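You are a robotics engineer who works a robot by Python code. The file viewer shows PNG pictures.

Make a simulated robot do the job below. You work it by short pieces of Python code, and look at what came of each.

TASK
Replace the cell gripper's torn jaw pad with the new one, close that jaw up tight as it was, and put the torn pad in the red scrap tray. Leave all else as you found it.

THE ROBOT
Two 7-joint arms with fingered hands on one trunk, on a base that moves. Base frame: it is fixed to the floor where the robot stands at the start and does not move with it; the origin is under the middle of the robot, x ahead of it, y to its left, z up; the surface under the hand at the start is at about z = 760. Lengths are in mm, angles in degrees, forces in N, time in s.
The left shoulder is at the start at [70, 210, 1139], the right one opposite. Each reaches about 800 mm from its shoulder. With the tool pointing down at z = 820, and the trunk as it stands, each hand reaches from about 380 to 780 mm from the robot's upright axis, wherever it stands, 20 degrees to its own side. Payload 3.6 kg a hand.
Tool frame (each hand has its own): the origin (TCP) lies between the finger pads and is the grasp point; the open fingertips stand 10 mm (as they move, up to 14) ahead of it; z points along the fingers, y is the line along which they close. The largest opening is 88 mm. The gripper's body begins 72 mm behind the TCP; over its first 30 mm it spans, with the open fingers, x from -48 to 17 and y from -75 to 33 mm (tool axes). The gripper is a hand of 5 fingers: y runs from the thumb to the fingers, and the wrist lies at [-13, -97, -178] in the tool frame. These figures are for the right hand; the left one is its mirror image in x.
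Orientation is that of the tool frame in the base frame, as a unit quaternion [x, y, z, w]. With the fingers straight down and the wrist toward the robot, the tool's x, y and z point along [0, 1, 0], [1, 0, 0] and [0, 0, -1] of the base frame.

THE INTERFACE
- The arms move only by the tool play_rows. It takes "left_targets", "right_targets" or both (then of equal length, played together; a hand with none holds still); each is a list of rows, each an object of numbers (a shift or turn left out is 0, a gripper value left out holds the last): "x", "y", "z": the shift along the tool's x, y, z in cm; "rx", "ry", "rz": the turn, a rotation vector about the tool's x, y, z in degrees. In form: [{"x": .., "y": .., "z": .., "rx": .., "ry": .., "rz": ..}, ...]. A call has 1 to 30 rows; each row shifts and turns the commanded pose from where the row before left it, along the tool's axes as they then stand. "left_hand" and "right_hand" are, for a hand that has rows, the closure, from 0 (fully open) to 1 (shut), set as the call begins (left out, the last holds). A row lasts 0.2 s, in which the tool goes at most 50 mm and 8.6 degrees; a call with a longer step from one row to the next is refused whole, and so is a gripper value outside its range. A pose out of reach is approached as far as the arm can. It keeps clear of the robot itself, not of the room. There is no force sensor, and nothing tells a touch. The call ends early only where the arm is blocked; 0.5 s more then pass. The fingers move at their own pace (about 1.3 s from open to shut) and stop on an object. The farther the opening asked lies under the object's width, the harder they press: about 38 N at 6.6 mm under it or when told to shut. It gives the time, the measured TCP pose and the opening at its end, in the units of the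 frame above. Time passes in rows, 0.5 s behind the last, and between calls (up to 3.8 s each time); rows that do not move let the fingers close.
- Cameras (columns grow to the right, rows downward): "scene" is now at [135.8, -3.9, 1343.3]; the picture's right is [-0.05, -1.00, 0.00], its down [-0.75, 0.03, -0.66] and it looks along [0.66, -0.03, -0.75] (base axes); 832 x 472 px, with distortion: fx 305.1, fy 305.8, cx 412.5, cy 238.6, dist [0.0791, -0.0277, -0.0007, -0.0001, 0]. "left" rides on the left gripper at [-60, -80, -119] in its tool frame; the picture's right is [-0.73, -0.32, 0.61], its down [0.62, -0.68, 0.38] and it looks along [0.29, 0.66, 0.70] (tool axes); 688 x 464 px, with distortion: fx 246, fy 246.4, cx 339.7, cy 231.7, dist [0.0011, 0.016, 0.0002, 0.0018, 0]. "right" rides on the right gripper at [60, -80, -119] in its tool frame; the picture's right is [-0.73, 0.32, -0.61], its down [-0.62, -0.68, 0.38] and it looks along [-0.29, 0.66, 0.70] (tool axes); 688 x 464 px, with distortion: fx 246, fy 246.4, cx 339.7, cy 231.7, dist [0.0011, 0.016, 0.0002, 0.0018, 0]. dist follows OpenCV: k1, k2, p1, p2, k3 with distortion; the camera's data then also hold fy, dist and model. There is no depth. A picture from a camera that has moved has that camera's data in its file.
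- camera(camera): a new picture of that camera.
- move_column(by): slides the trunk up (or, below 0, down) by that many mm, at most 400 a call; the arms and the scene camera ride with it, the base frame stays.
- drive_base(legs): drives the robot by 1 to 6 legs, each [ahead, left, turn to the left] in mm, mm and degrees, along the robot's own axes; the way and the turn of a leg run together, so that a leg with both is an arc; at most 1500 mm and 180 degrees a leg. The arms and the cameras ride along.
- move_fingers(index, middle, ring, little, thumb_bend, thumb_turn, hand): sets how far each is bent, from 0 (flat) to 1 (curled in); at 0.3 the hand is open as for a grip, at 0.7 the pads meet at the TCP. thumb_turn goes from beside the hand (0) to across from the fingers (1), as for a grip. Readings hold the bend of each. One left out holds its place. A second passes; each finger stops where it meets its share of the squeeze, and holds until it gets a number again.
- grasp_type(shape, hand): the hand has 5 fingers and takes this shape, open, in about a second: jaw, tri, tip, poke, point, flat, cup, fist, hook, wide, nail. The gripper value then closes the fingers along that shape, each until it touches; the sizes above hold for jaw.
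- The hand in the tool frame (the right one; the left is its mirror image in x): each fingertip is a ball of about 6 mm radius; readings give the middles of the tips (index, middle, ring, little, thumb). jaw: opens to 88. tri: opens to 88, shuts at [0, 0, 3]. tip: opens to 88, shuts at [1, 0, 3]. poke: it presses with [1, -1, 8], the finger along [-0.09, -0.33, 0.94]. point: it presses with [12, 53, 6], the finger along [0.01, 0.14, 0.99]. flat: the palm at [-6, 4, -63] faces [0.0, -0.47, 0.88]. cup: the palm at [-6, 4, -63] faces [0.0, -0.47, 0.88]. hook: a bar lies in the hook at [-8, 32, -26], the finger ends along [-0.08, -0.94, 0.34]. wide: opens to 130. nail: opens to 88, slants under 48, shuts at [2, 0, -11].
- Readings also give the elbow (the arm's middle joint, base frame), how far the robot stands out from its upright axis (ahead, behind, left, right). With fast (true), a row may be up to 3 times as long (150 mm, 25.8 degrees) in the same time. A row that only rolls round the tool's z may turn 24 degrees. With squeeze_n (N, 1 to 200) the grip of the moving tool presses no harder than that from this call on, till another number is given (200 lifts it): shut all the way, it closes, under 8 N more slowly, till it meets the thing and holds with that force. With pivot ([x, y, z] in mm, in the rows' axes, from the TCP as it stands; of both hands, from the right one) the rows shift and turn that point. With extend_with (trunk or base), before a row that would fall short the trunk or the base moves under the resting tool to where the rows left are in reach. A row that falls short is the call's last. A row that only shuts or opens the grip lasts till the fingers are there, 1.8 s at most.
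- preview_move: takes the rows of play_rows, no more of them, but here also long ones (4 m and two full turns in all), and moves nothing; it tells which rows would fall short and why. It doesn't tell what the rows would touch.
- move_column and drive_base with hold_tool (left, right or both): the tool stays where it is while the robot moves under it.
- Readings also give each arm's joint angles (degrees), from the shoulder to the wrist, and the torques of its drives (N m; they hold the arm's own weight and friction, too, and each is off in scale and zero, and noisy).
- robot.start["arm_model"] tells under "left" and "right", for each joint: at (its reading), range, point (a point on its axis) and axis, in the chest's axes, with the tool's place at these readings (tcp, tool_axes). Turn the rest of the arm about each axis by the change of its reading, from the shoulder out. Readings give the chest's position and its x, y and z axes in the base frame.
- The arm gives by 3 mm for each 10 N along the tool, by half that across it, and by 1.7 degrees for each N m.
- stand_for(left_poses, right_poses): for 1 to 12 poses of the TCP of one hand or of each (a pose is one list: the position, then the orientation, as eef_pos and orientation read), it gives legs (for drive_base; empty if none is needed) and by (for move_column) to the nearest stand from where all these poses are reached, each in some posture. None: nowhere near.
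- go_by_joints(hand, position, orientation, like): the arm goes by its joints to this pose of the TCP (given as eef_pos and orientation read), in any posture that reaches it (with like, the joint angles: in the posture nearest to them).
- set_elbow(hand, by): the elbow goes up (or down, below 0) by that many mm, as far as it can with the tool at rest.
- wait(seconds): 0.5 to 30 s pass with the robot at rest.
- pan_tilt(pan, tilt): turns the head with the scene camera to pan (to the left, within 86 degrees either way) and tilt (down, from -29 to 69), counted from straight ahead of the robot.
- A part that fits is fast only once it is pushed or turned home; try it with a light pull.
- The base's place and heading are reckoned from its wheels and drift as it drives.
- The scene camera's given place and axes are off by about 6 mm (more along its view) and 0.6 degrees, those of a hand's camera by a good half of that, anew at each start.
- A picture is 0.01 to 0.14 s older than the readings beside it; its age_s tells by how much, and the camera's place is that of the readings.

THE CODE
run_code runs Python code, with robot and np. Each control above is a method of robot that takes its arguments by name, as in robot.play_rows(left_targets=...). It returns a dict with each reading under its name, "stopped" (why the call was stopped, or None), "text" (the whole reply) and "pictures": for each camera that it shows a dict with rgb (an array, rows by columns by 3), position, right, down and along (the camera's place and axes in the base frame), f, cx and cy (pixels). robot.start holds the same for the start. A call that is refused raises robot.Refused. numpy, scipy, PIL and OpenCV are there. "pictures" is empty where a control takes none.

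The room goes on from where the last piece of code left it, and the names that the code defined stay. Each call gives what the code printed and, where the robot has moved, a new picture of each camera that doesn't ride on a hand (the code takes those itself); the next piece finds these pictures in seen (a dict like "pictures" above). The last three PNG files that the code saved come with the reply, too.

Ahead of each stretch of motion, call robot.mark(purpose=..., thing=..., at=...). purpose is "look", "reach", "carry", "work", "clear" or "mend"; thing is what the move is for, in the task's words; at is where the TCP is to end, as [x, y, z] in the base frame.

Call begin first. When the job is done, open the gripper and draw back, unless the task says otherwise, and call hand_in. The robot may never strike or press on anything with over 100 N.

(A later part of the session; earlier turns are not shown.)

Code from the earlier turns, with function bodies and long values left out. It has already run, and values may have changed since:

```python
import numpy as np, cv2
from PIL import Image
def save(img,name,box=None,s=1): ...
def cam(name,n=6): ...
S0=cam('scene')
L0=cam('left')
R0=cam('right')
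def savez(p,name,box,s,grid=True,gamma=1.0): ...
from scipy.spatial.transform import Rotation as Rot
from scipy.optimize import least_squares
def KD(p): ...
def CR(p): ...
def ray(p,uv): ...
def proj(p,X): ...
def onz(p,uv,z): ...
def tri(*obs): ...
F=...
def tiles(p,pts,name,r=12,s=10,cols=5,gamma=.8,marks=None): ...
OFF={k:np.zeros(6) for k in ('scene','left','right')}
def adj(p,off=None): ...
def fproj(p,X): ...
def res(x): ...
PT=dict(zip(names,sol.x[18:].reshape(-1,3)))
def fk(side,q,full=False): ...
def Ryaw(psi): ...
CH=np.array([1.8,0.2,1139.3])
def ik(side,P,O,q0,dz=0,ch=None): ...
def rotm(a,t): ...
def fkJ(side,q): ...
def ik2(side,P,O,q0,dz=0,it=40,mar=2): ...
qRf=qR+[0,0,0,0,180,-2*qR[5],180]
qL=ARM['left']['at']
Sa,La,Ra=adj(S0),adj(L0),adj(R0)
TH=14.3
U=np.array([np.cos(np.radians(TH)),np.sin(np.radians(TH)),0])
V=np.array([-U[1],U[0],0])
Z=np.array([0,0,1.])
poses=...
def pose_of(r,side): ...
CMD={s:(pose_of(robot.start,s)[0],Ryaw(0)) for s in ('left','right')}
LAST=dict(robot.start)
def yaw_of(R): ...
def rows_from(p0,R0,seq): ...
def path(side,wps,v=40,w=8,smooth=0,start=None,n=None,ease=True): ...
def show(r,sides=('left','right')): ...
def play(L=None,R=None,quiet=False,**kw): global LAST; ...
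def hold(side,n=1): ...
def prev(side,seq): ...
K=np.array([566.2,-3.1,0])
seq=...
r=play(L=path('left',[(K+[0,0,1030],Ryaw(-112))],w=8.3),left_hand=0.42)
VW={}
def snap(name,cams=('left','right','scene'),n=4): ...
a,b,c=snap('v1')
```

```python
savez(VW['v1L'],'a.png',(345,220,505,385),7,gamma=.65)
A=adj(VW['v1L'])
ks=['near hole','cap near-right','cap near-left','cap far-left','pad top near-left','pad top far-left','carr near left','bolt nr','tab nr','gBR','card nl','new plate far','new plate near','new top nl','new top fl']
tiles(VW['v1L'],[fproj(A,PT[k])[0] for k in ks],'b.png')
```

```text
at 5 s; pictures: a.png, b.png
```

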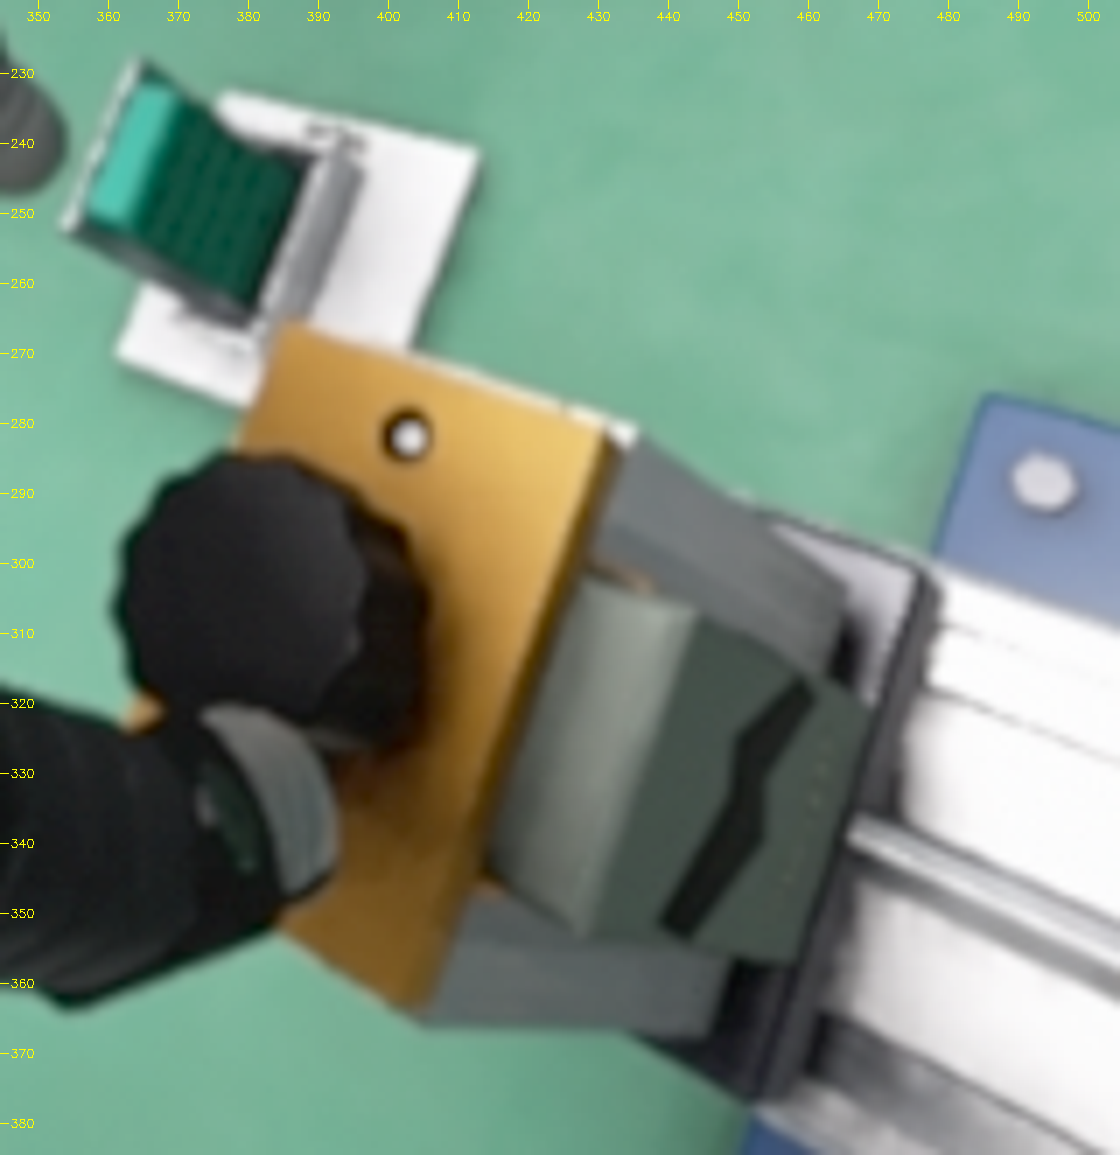

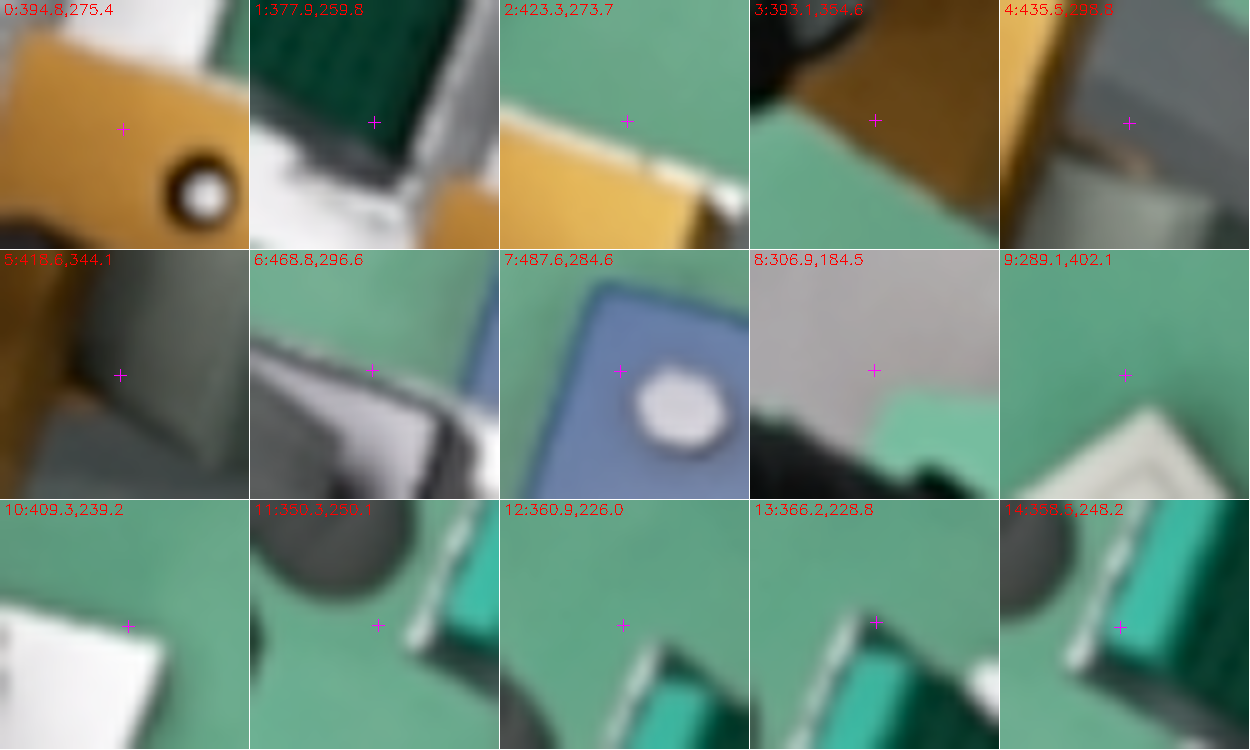

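```python
VW.update({'0S':S0,'0L':L0,'0R':R0})
IDN={id(S0):'0S',id(L0):'0L',id(R0):'0R'}
OBS={k:{IDN[id(p)]:uv for p,uv in o} for k,o in F.items()}
def add(view,d):
    for k,uv in d.items(): OBS.setdefault(k,{})[view]=uv
add('v1L',{'near hole':(402.7,281.7),'cap near-right':(385,265),'cap near-left':(431,280.6),'cap far-left':(401.3,363.5),'pad top near-left':(444,306.5),'pad top far-left':(427.7,353.5),'carr near left':(476,300.7),'bolt nr':(493.6,288.5),'tab nr':(308.3,186.5),'gBR':(291.6,405),'card nl':(413.2,241),'new plate far':(353.7,252),'new plate near':(364,228),'new top nl':(369.5,232.3),'new top fl':(363,251.7),'new top nr':(364.7,231.3),'new top fr':(357,249.7),'knob top':(378.8,304.3),'card nr':(376,232.3),'card fr':(360.7,270),'jaw base near left':(465.5,303.5),'jaw top near left':(435.7,280.5),'bolt fr':(460,398.5)})
add('0R',{'card fr':(220,276.3)}); add('0L',{'jaw top near left':(649.5,190),'bolt fr':(531.8,222.8)}); add('0S',{'jaw top near left':(394.3,214.3)})
VOFF={}
SAME=[(['tab fr','tab nr','tab fl','card nl','card nr','card fl','card fr'],1.5),(['near hole','far hole','cap near-right','cap near-left','cap far-left','cap far-right','Lhole','Lcap nl'],.3),(['beam nr','beam fr','beam nl'],.7),(['bolt nl','bolt nr','bolt fr'],.5),(['gBR','gBL'],1),(['gTR','gTL'],1)]
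def adj2(name,off=None,vo=None):
    p=VW[name];o=(off or OFF)[p['cam']]+(VOFF.get(name,np.zeros(6)) if vo is None else vo)
    q=dict(p); C=p.setdefault('C',CR(p)); q['position']=p['position']+C.T@o[:3]
    q['right'],q['down'],q['along']=cv2.Rodrigues(np.radians(o[3:]))[0].T@C; return q
def BA(verbose=True):
    global PT
    views=sorted({v for o in OBS.values() for v in o}); ns=[k for k in OBS if len(OBS[k])>1]
    X0=np.array([PT[k] if k in PT else tri(*[(adj2(v),uv) for v,uv in OBS[k].items()])[0] for k in ns])
    idx={v:[i for i,k in enumerate(ns) if v in OBS[k]] for v in views}; uvs={v:np.array([OBS[ns[i]][v] for i in idx[v]]) for v in views}
    nv=len(views); sm=[([ns.index(k) for k in ks if k in ns],s) for ks,s in SAME]
    def res(x):
        off={k:x[6*i:6*i+6] for i,k in enumerate(OFF)}; vo=x[18:18+6*nv].reshape(-1,6); X=x[18+6*nv:].reshape(-1,3); r=[]
        for j,v in enumerate(views):
            e=((fproj(adj2(v,off,vo[j]),X[idx[v]])-uvs[v])/.4).ravel(); r.append(np.sign(e)*np.sqrt(2*(np.sqrt(1+e*e)-1)))
        r+=[off['scene']/[3.5,3.5,6,.4,.4,.4],off['left']/[2.2,2.2,3.5,.25,.25,.25],off['right']/[2.2,2.2,3.5,.25,.25,.25],(vo/[1,1,1,.15,.15,.15]).ravel()]
        for ii,s in sm: r.append((X[ii,2]-X[ii,2].mean())/s)
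        return np.concatenate(r)
    sol=least_squares(res,np.r_[np.concatenate(list(OFF.values())),np.concatenate([VOFF.get(v,np.zeros(6)) for v in views]),X0.ravel()],method='lm')
    for i,k in enumerate(OFF): OFF[k]=sol.x[6*i:6*i+6]; print(k,OFF[k])
    for j,v in enumerate(views): VOFF[v]=sol.x[18+6*j:24+6*j]; print(v,VOFF[v])
    PT=dict(zip(ns,sol.x[18+6*nv:].reshape(-1,3)))
    C=np.linalg.inv(sol.jac.T@sol.jac); i=18+6*nv+3*ns.index('near hole'); print('sd',np.sqrt(np.diag(C)[i:i+3]))
    if verbose:
        for k in ns: print(k,PT[k],round(max(np.linalg.norm(fproj(adj2(v),PT[k])[0]-uv) for v,uv in OBS[k].items()),1))
BA()
```

```text
scene [ 1.8  -4.09 -9.34  0.08 -0.12 -0.39]
left [-3.78 -0.73  7.68 -0.01 -0.08  0.1 ]
right [-3.05  1.62 -0.03 -0.06  0.08 -0.14]
0L [-0.26  0.14  0.48  0.01  0.01  0.04]
0R [-0.63  0.34 -0.   -0.02  0.03 -0.05]
0S [ 0.15 -0.33 -0.26  0.01 -0.02 -0.05]
v1L [-0.52 -0.29  0.14 -0.01 -0.04  0.  ]
sd [1.15 1.06 2.54]
near hole [549.3   -6.8  973.07] 0.2
cap near-right [546.68 -28.1  973.09] 0.2
cap near-left [536.64  11.01 973.06] 0.5
cap far-left [594.6   25.37 973.13] 0.8
cap far-right [604.83 -13.58 973.04] 0.2
knob top [569.56  -1.1  995.57] 1.5
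pad top near-left [546.92  23.89 962.05] 0.4
pad top far-left [579.32  32.3  963.67] 0.3
carr near right [542.94 -40.95 874.19] 1.1
carr near left [528.44  16.   873.78] 0.8
jaw base near right [542.61 -22.27 877.78] 0.1
jaw base near left [534.93  10.05 876.98] 0.9
jaw top near right [543.35 -21.67 964.11] 0.0
beam nr [545.21 -65.78 848.01] 0.2
beam fr [624.33 -45.62 848.09] 0.0
beam nl [461.32 262.44 848.1 ] 0.1
Lhole [493.82 213.09 973.03] 0.3
Lcap nl [481.12 229.8  973.11] 0.3
card nl [ 492.5  -142.59  764.76] 0.4
card nr [ 512.07 -220.15  765.82] 0.2
card fl [ 569.66 -122.56  765.61] 0.2
new top nl [ 522.15 -167.76  845.53] 0.5
new top nr [ 525.9  -179.02  844.12] 0.3
new top fl [ 554.63 -158.73  844.38] 0.5
new top fr [ 557.33 -170.18  844.83] 0.4
new plate far [ 563.61 -172.23  846.1 ] 0.2
new plate near [ 521.56 -183.76  844.08] 0.3
gTL [ 903.15  281.2  1026.86] 0.1
gTR [1006.45 -125.96 1026.95] 0.2
gBR [ 863.67 -163.29  763.94] 0.4
gBL [759.96 246.77 764.11] 0.3
bolt nl [451.12 183.78 774.56] 0.1
bolt nr [497.89  -1.16 774.64] 0.3
tab fr [1125.99 -357.72  765.24] 0.0
tab nr [ 495.04 -518.56  763.92] 0.9
tab fl [832.61 794.7  765.26] 0.1
c2 a [ 822.22 -746.71  744.52] 0.2
c2 b [ 615.64 -796.68  745.42] 0.3
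c2 c [ 652.08 -941.66  746.69] 0.1
c2 d [ 857.82 -889.11  748.58] 0.1
t2 nl [ 516.11 -601.35  739.21] 0.2
t2 fl [1151.85 -439.42  741.51] 0.2
card fr [ 589.12 -200.    766.17] 0.3
jaw top near left [534.78  10.71 966.2 ] 0.2
bolt fr [634.21  33.72 774.65] 0.3
at 5 s; pictures: none, as the robot has not moved
```

```python
RD={'0':robot.start,'v1':LAST}
def tipsW(r,side):
    p,R=pose_of(r,side); return np.array(r[side+'_fingertips'])@R.T+p
def ball(A,X,rad=6):
    d=X-A['position'];D=np.linalg.norm(d);d=d/D;a=np.cross(d,[0.1,0.2,1]);a/=np.linalg.norm(a);b=np.cross(d,a)
    t=np.linspace(0,2*np.pi,40); return X+rad*(np.outer(np.cos(t),a)+np.outer(np.sin(t),b))
def overlay(A,polys,name,box,s,gamma=.7,col=(255,0,255),ret=False):
    img=(255*(A['rgb']/255.)**gamma).astype(np.uint8)
    im=np.array(Image.fromarray(img).crop(box).resize((int((box[2]-box[0])*s),int((box[3]-box[1])*s)),Image.BICUBIC))
    for P in polys:
        uv=(fproj(A,np.array(P))+.5-box[:2])*s-.5
        cv2.polylines(im,[np.round(uv*16).astype(np.int32)],False,col,1,cv2.LINE_AA,4)
    st=10 if s>=6 else 20 if s>=3 else 50
    for x in range((box[0]//st+1)*st,box[2],st):
        X=int((x+.5-box[0])*s); cv2.line(im,(X,0),(X,8),(255,255,0),1); cv2.putText(im,str(x),(X-12,20),0,.4,(255,255,0),1)
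    for y in range((box[1]//st+1)*st,box[3],st):
        Y=int((y+.5-box[1])*s); cv2.line(im,(0,Y),(8,Y),(255,255,0),1); cv2.putText(im,str(y),(10,Y+4),0,.4,(255,255,0),1)
    if ret: return im
    Image.fromarray(im).save(name)
T=tipsW(LAST,'left')[[0,1,4]]
A=adj2('v1L',vo=np.zeros(6)); overlay(A,[ball(A,t) for t in T],'a.png',(290,190,410,370),6,gamma=.5)
A=adj2('v1S',vo=np.zeros(6)); overlay(A,[ball(A,t) for t in T],'b.png',(360,130,440,210),12,gamma=.6)
A=adj2('v1R',vo=np.zeros(6)); overlay(A,[ball(A,t) for t in T],'c.png',(0,0,130,120),8,gamma=.5)
```

```text
at 5 s; pictures: a.png, b.png, c.png
```

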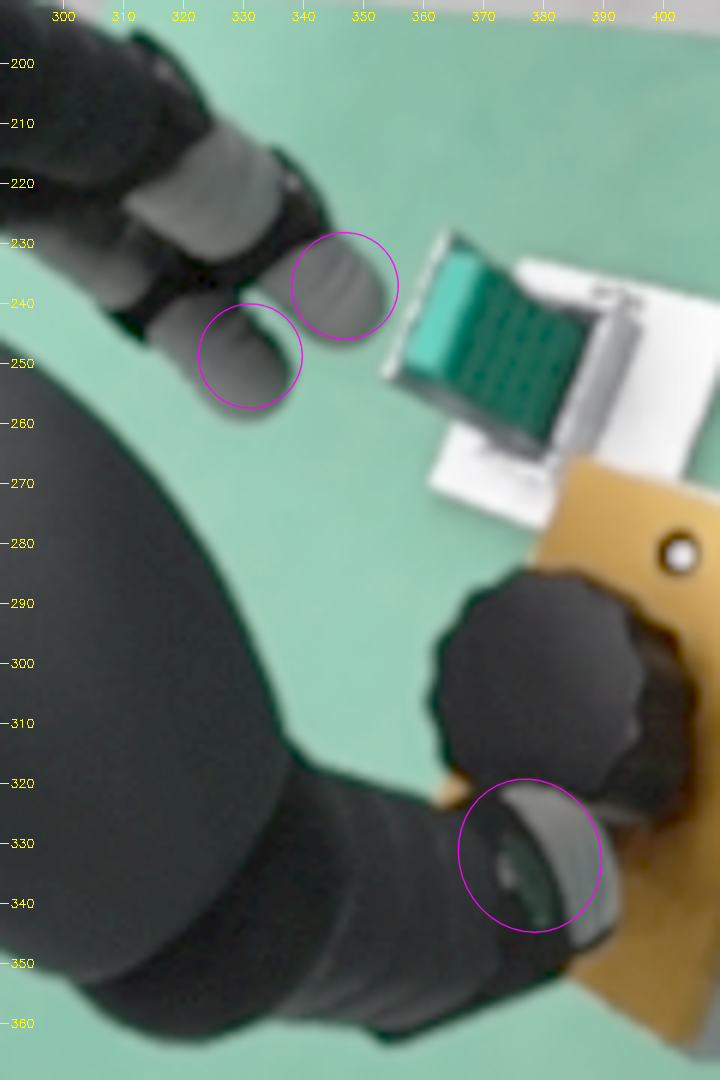

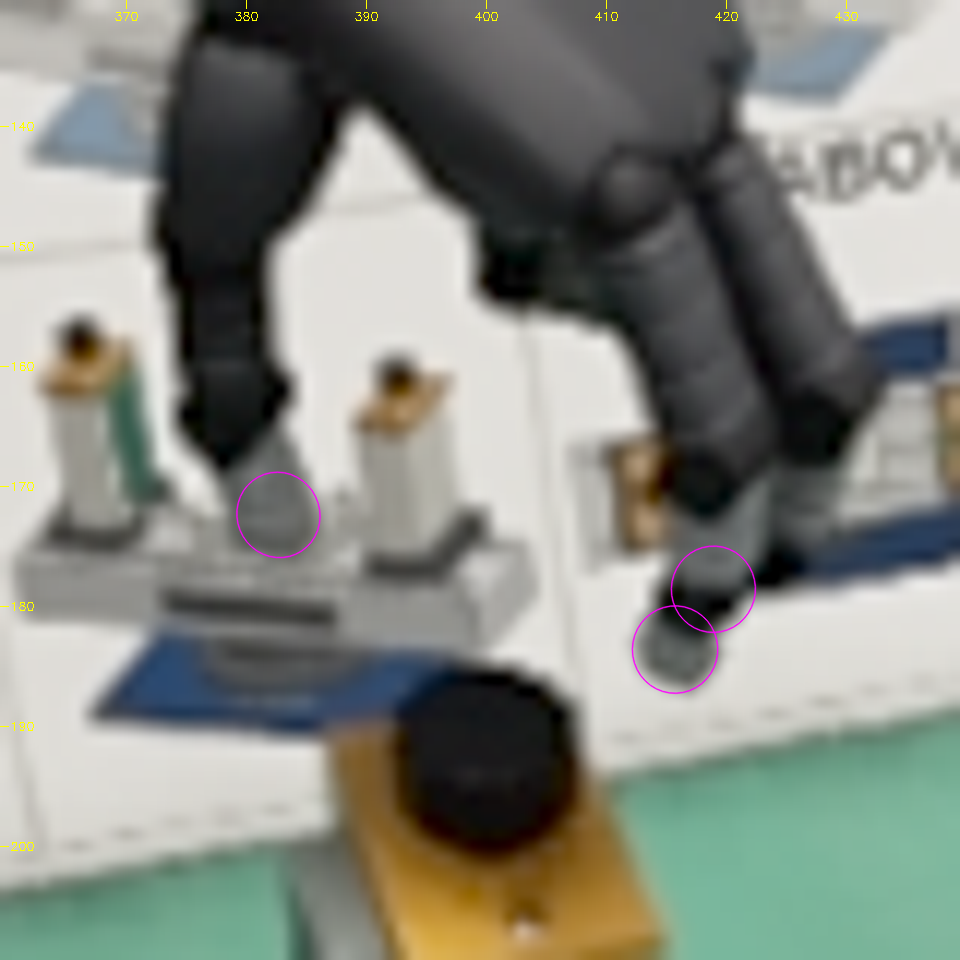

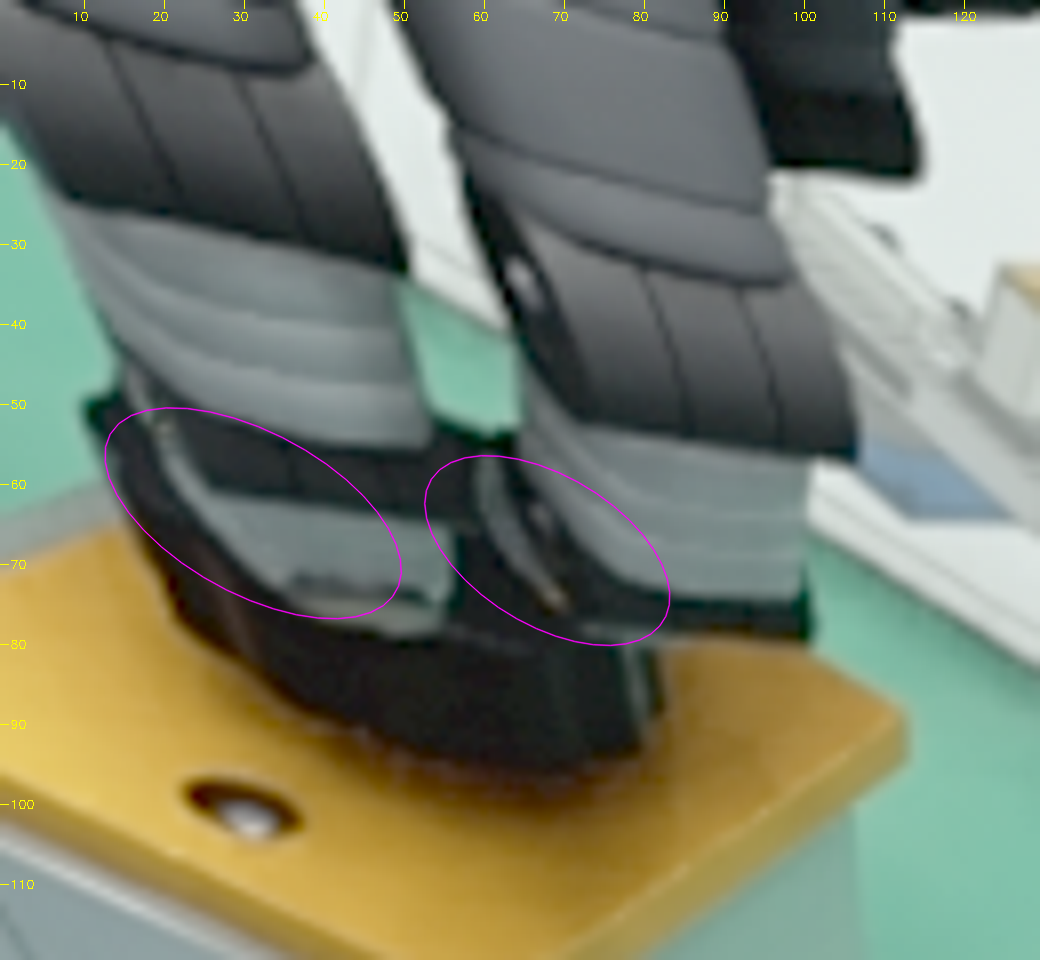

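```python
CMD['left']=(np.array([562.5,-2.7,1030.7]),CMD['left'][1])
K=np.array([570.5,-1.3,0])
robot.mark(purpose='reach',thing="knob of the jaw with the torn pad",at=[570.5,-1.3,990])
r=play(L=path('left',[(K+[0,0,1015],Ryaw(-112)),(K+[0,0,990],Ryaw(-112))],v=12,smooth=1))
a,b,c=snap('v2');RD['v2']=LAST
def circ(c,rad,n=48):
    t=np.linspace(0,2*np.pi,n); return np.array(c)+rad*np.stack([np.cos(t),np.sin(t),0*t],1)
def G(u,v,z): return K+u*U+v*V+z*Z
def rect(u0,u1,v0,v1,z): return [G(u0,v0,z),G(u1,v0,z),G(u1,v1,z),G(u0,v1,z),G(u0,v0,z)]
def jawmodel(): return [rect(-30,30,-20,20,973),circ(G(0,0,995.5),15),circ(G(-22,0,973),3),circ(G(22,0,973),3)]
T=tipsW(LAST,'left')[[0,1,4]]
A=adj2('v2L'); overlay(A,jawmodel()+[ball(A,t) for t in T],'a.png',(280,200,460,380),5,gamma=.5)
A=adj2('v2S'); overlay(A,jawmodel()+[ball(A,t) for t in T],'b.png',(360,150,440,230),10,gamma=.6)
A=adj2('v2R'); overlay(A,jawmodel()+[ball(A,t) for t in T],'c.png',(0,0,150,150),6,gamma=.5)
```

```text
left t 6.9 pos [571.3  -1.5 990.6] yaw -111.9 err [ 0.8 -0.2  0.6] rot [0.16 0.2  0.1 ] w 49.9
   q [96.8, 12.6, -98.1, 52.8, 134.9, -78.5, -76.4] tq [16.51, 0.24, 5.38, -0.96, 0.44, 0.15, -0.01]
at 7 s; pictures: scene, a.png, b.png, c.png
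```

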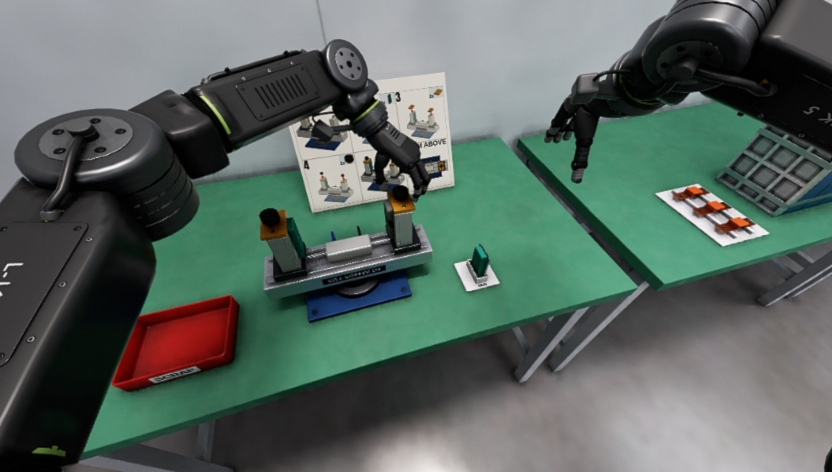

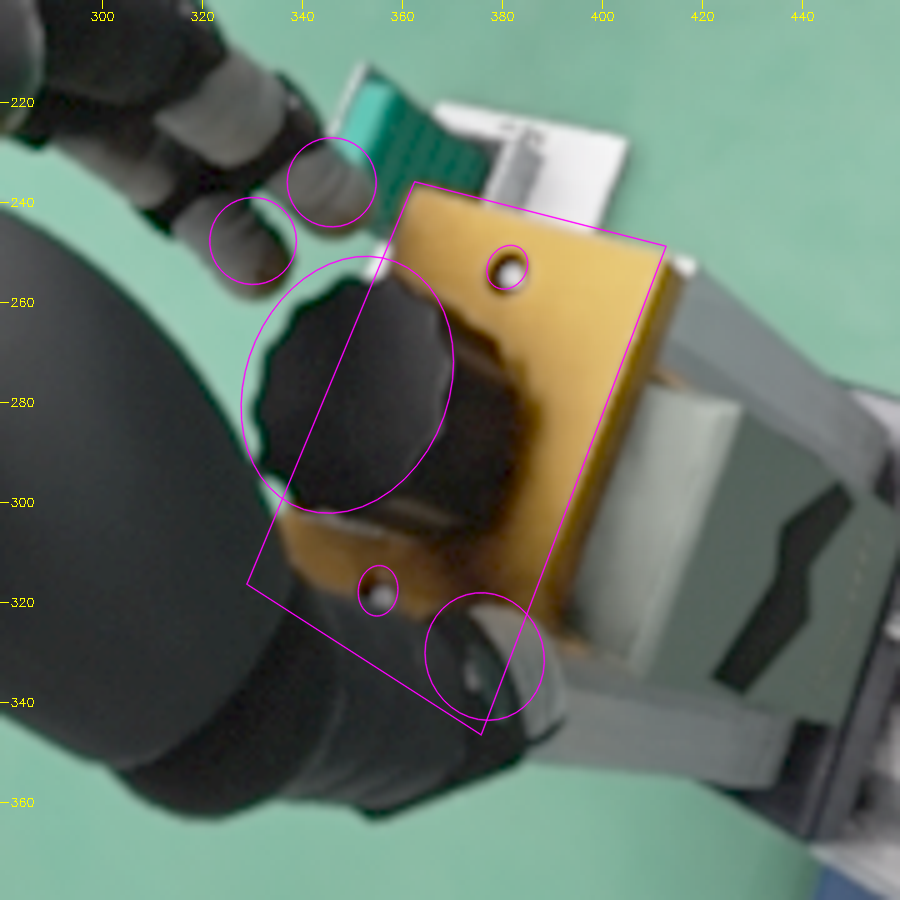

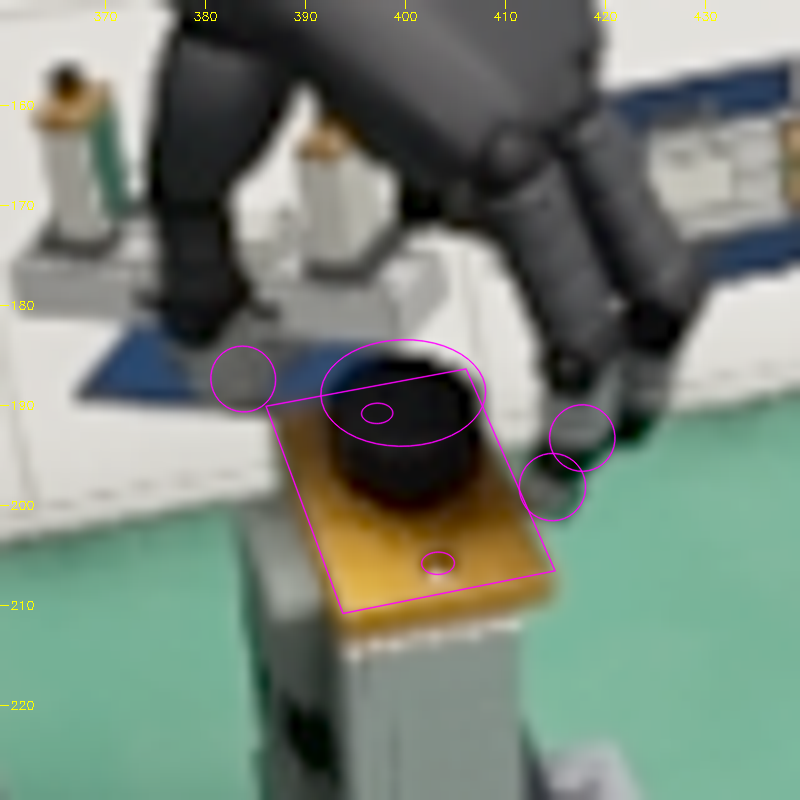

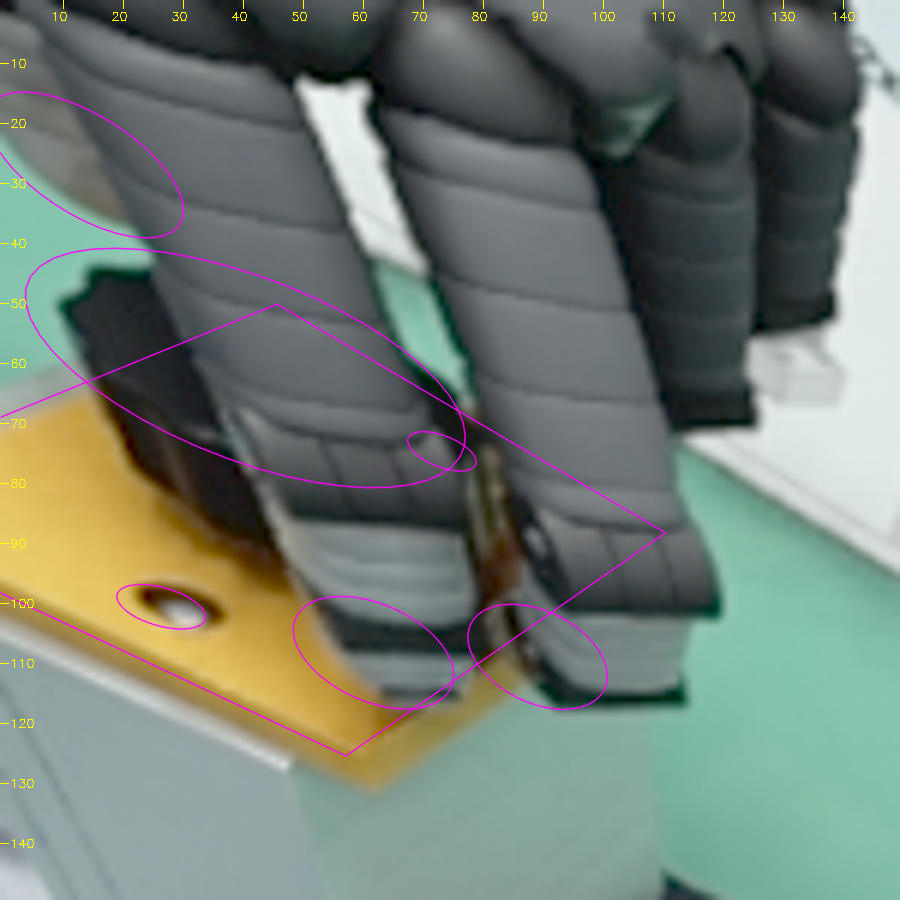

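```python
robot.mark(purpose='work',thing="knob of the jaw with the torn pad",at=[570.5,-1.3,990])
r=play(L=hold('left',1),left_hand=1.0,squeeze_n=35); print(r['left_fingertips'],r['left_bend'])
snap('v3',('left',));RD['v3']=LAST
r=play(L=path('left',[(K+[0,0,990],Ryaw(-104))],w=4,ease=False)); print(r['left_fingertips'])
snap('v4',('left',));RD['v4']=LAST
box=(290,220,420,340)
Image.fromarray(np.hstack([overlay(adj2(v),jawmodel(),'',box,5,gamma=.45,ret=True) for v in ('v3L','v4L')])).save('a.png')
```

```text
left t 9.2 pos [572.8  -0.3 991.6] yaw -112.0 err [2.3 1.  1.6] rot [ 0.16  0.2  -0.01] w 17.5
   q [96.8, 12.6, -98.1, 52.8, 135.0, -78.6, -76.5] tq [17.65, -0.58, 5.79, -1.4, 0.47, 0.37, -0.05]
[[-9.0, 17.0, 3.9], [9.7, 15.8, 3.4], [21.2, -5.8, -51.7], [30.1, -7.1, -57.0], [-1.4, -14.8, 1.7]] [0.59, 0.61, 0.99, 1.0, 0.6, 1.0]
left t 10.3 pos [571.6  -0.3 990.3] yaw -103.9 err [1.1 1.  0.3] rot [0.13 0.1  0.11] w 17.9
   q [97.6, 16.1, -98.7, 59.6, 133.4, -71.5, -67.4] tq [17.4, -0.07, 6.81, -1.13, 0.65, 0.62, 0.03]
[[-9.2, 16.4, 3.5], [7.9, 17.8, 2.9], [21.4, -3.7, -55.0], [31.1, -5.2, -58.7], [-1.3, -15.5, 2.3]]
at 10 s; pictures: scene, a.png
```

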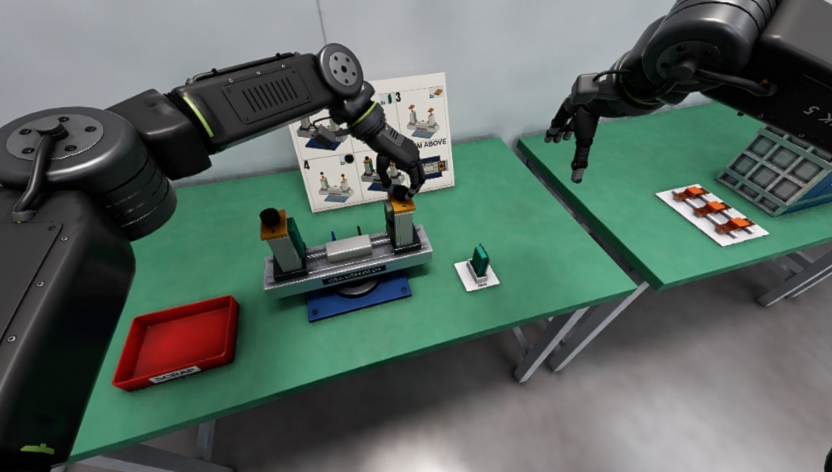

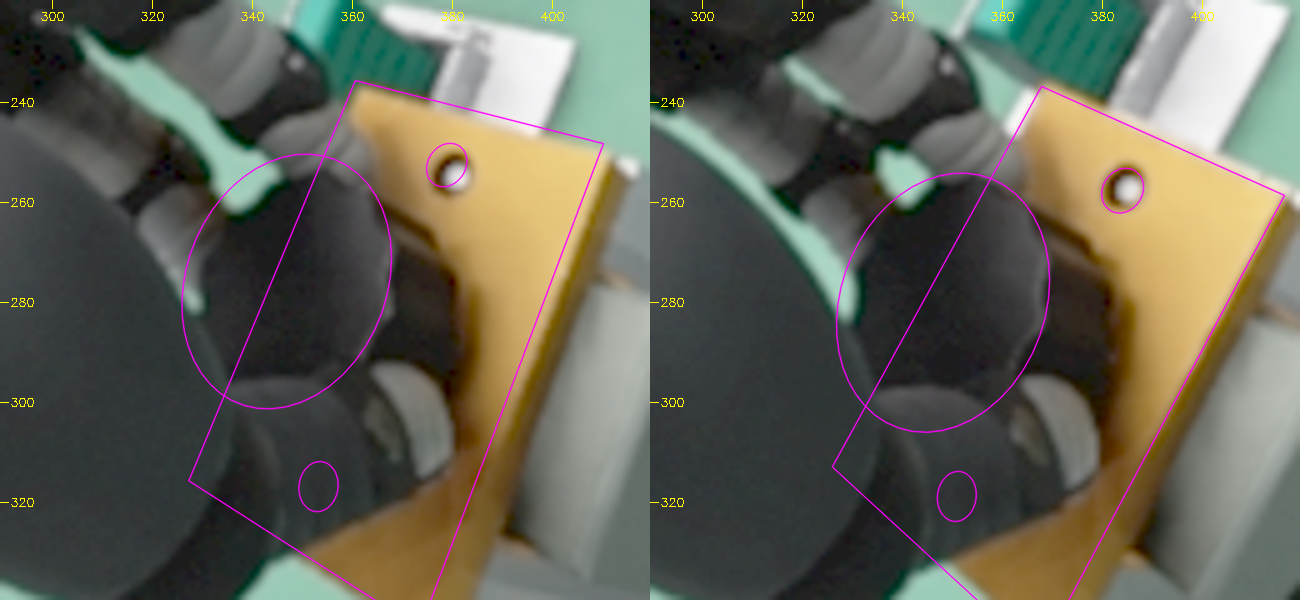

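```python
def dark(p,box,s=8,lo=10,hi=90):
    img=np.clip((p['rgb'].astype(float)-lo)/(hi-lo),0,1)**.8*255
    return np.array(Image.fromarray(img.astype(np.uint8)).crop(box).resize((int((box[2]-box[0])*s),int((box[3]-box[1])*s)),Image.BICUBIC))
box=(320,240,395,315)
Image.fromarray(np.hstack([dark(VW[v],box,6,0,60) for v in ('v2L','v3L','v4L')])).save('a.png')
```

```text
at 10 s; pictures: a.png
```

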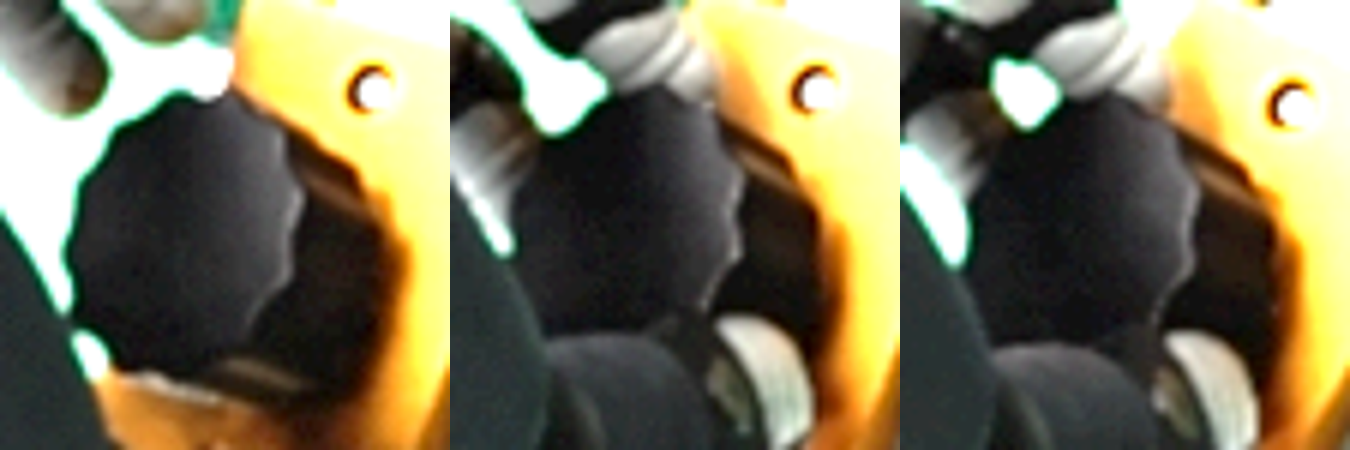

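```python
r=play(L=path('left',[(K+[0,0,991.5],Ryaw(66))],w=8.4)); print(r['left_fingertips'])
snap('v5');RD['v5']=LAST
box=(280,210,440,350)
overlay(adj2('v5L'),jawmodel(),'a.png',box,6,gamma=.45)
A=adj2('v5R'); overlay(A,jawmodel(),'c.png',(0,0,150,150),6,gamma=.5)
```

```text
left t 15.3 pos [572.2  -0.4 991.2] yaw 66.0 err [ 1.7  0.9 -0.3] rot [ 0.18 -0.27 -0.01] w 14.6
   q [123.9, -16.5, -142.6, 65.3, 120.2, -80.6, 124.4] tq [16.73, 4.94, 0.19, -6.58, -1.48, 0.0, 0.23]
[[-9.2, 15.1, 3.1], [3.0, 15.5, 1.8], [22.0, -3.8, -55.1], [31.1, -5.2, -58.7], [5.6, -17.3, 1.8]]
at 15 s; pictures: scene, a.png, c.png
```

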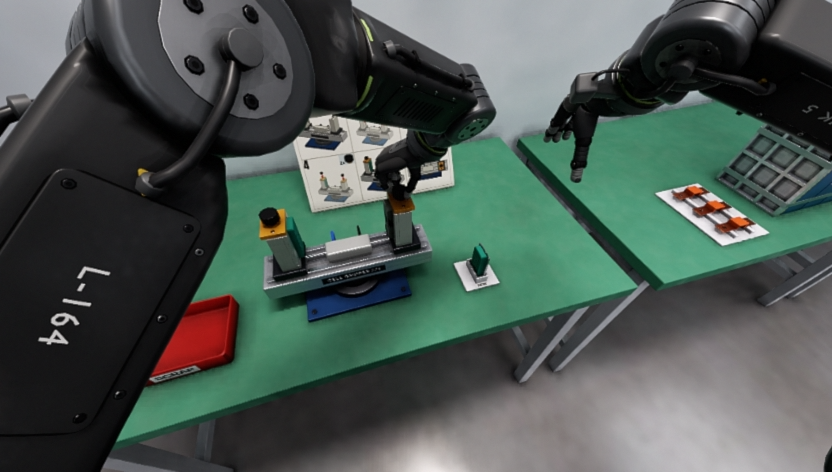

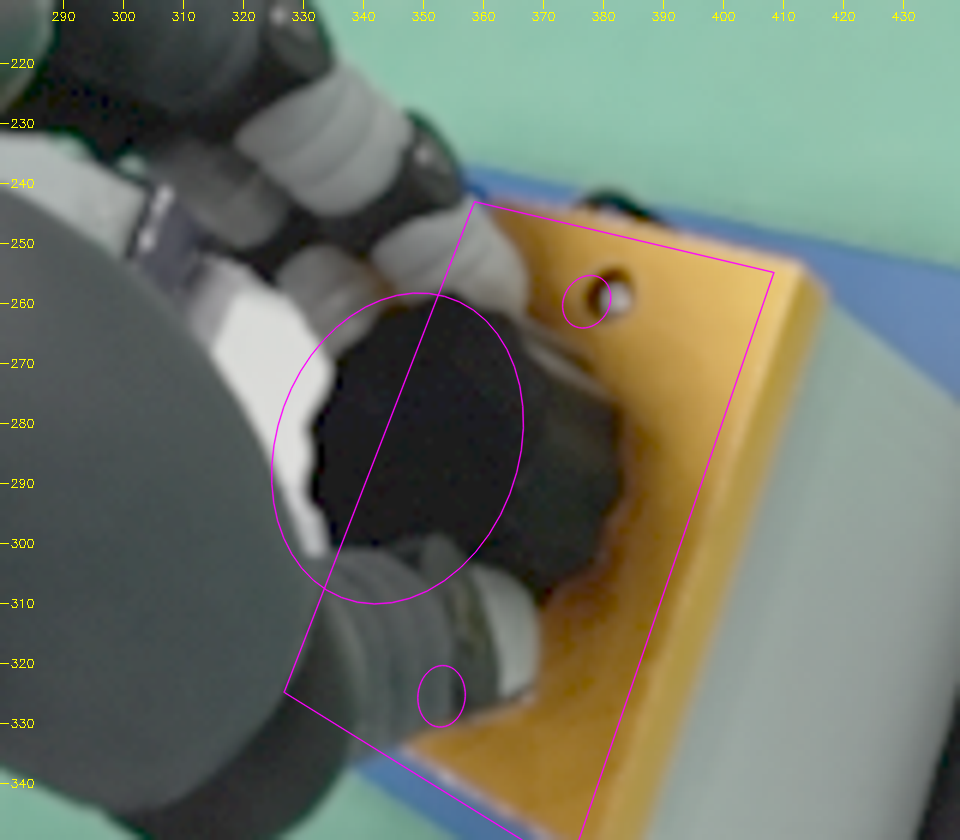

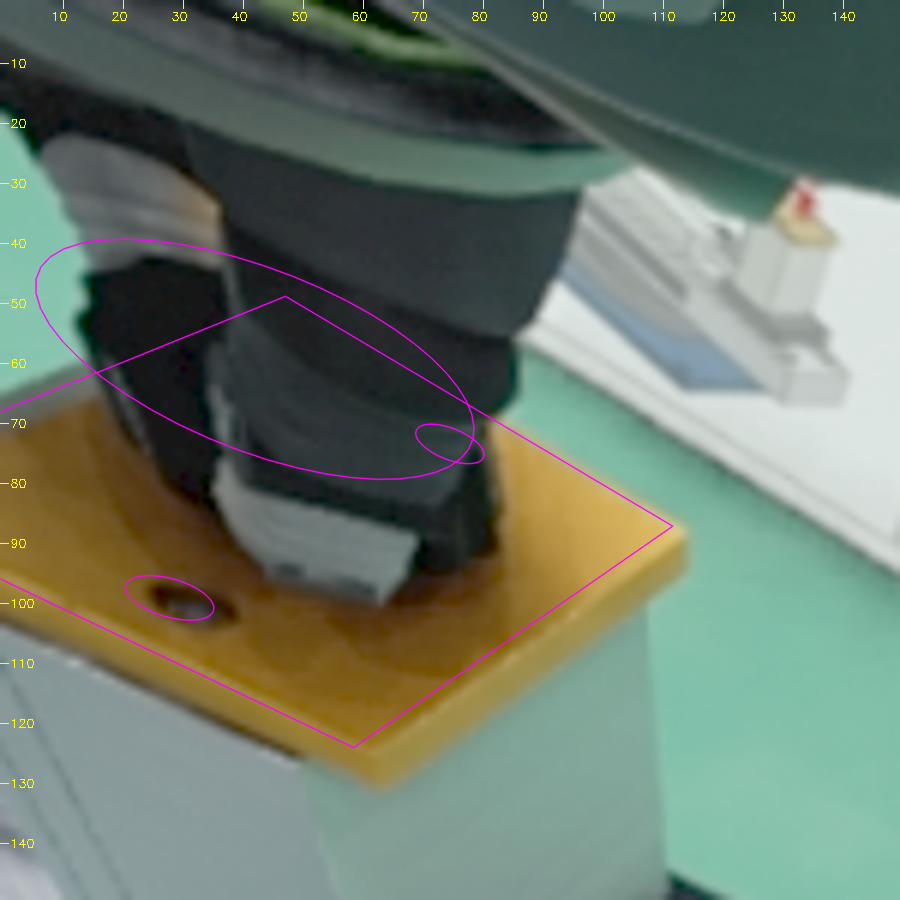

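```python
r=play(L=hold('left',1),left_hand=0.48); print(r['left_fingertips'])
snap('v6');RD['v6']=LAST
r=play(L=path('left',[(K+[0,0,991.5],Ryaw(-112))],w=16))
snap('v7');RD['v7']=LAST
box=(320,235,420,335)
Image.fromarray(np.hstack([overlay(adj2(v),[],'',box,5,gamma=.45,ret=True) for v in ('v2L','v7L','v6L')])).save('a.png')
box=(0,30,120,135)
Image.fromarray(np.hstack([overlay(adj2(v),[],'',box,4,gamma=.45,ret=True) for v in ('0R','v6R','v7R')])).save('b.png')
```

```text
left t 16.9 pos [572.9  -1.  991.8] yaw 65.9 err [2.4 0.3 0.3] rot [-0.02 -0.11 -0.13] w 45.8
   q [123.9, -16.4, -142.6, 64.9, 120.5, -80.7, 123.9] tq [14.2, 3.61, 1.81, -4.27, -0.3, -0.22, -0.04]
[[-6.7, 27.4, 3.3], [6.6, 29.1, 3.2], [21.2, -5.6, -47.4], [31.0, -7.6, -51.1], [-0.3, -29.1, 2.6]]
left t 20.2 pos [571.8  -1.9 991.8] yaw -111.9 err [ 1.3 -0.6  0.3] rot [-0.54  0.22  0.1 ] w 45.5
   q [95.2, 12.9, -93.9, 52.8, 131.6, -79.9, -75.1] tq [17.53, -0.46, 5.37, -1.13, 0.51, 0.03, -0.04]
at 20 s; pictures: scene, a.png, b.png
```

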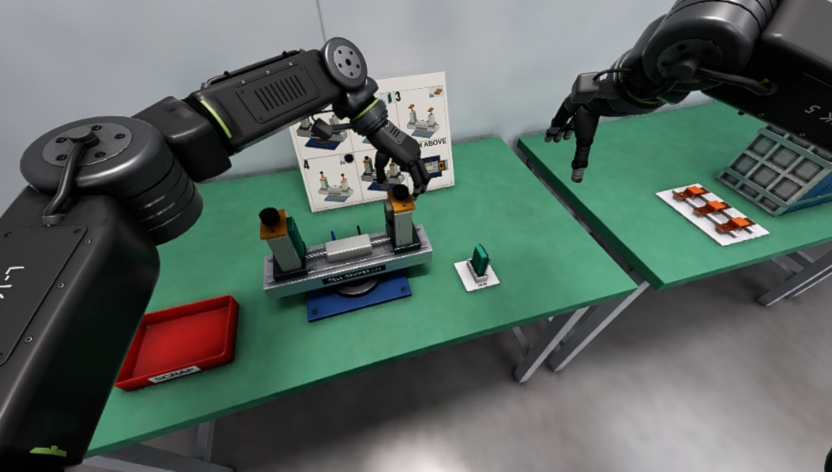

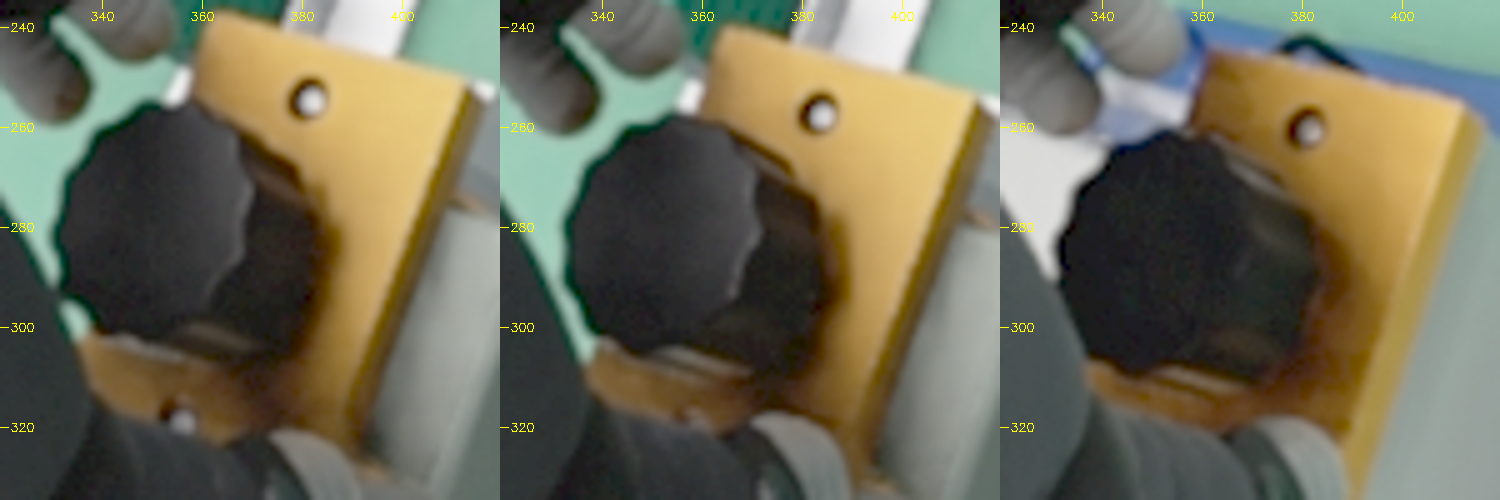

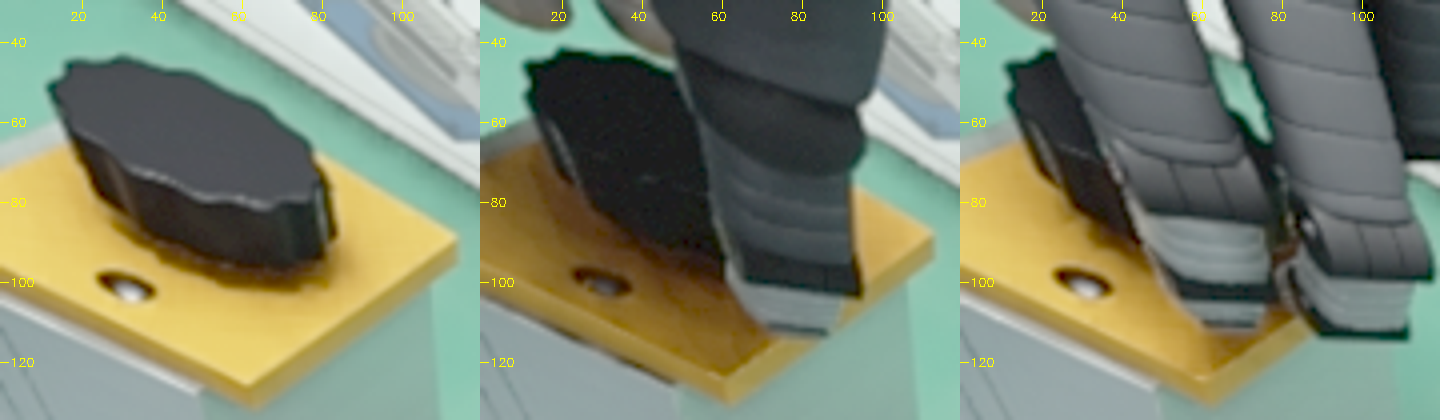

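```python
def ortho(A,z,c=None,h=36,s=6,gamma=.5):
    c=K if c is None else c
    g=(np.arange(int(2*h*s))+.5)/s-h
    X=np.array([c[0],c[1],z])+(-g)[:,None,None]*U+(-g)[None,:,None]*V   # up=+u, left=+v
    uv=fproj(A,X.reshape(-1,3)).reshape(len(g),len(g),2).astype(np.float32)
    im=cv2.remap((255*(A['rgb']/255.)**gamma).astype(np.uint8),uv[...,0],uv[...,1],cv2.INTER_CUBIC)
    for k in range(-(h//10)*10,h,10):
        P=int((h-k)*s); cv2.line(im,(P,0),(P,6),(255,255,0)); cv2.putText(im,str(k),(P-8,17),0,.35,(255,255,0)); cv2.line(im,(0,P),(6,P),(255,255,0)); cv2.putText(im,str(k),(8,P+4),0,.35,(255,255,0))
    cv2.drawMarker(im,(int(h*s),int(h*s)),(255,0,255),cv2.MARKER_CROSS,10,1)
    return im
vs=('0R','0L','v1L','v2L','v6L','v7L')
im=[ortho(adj2(v),973) for v in vs]; Image.fromarray(np.vstack([np.hstack(im[:3]),np.hstack(im[3:])])).save('a.png')
im=[ortho(adj2(v),994.5,h=20,s=11) for v in vs]; Image.fromarray(np.vstack([np.hstack(im[:3]),np.hstack(im[3:])])).save('b.png')
overlay(adj2('v6L'),jawmodel(),'c.png',(320,200,560,440),4,gamma=.6)
```

```text
at 20 s; pictures: a.png, b.png, c.png
```

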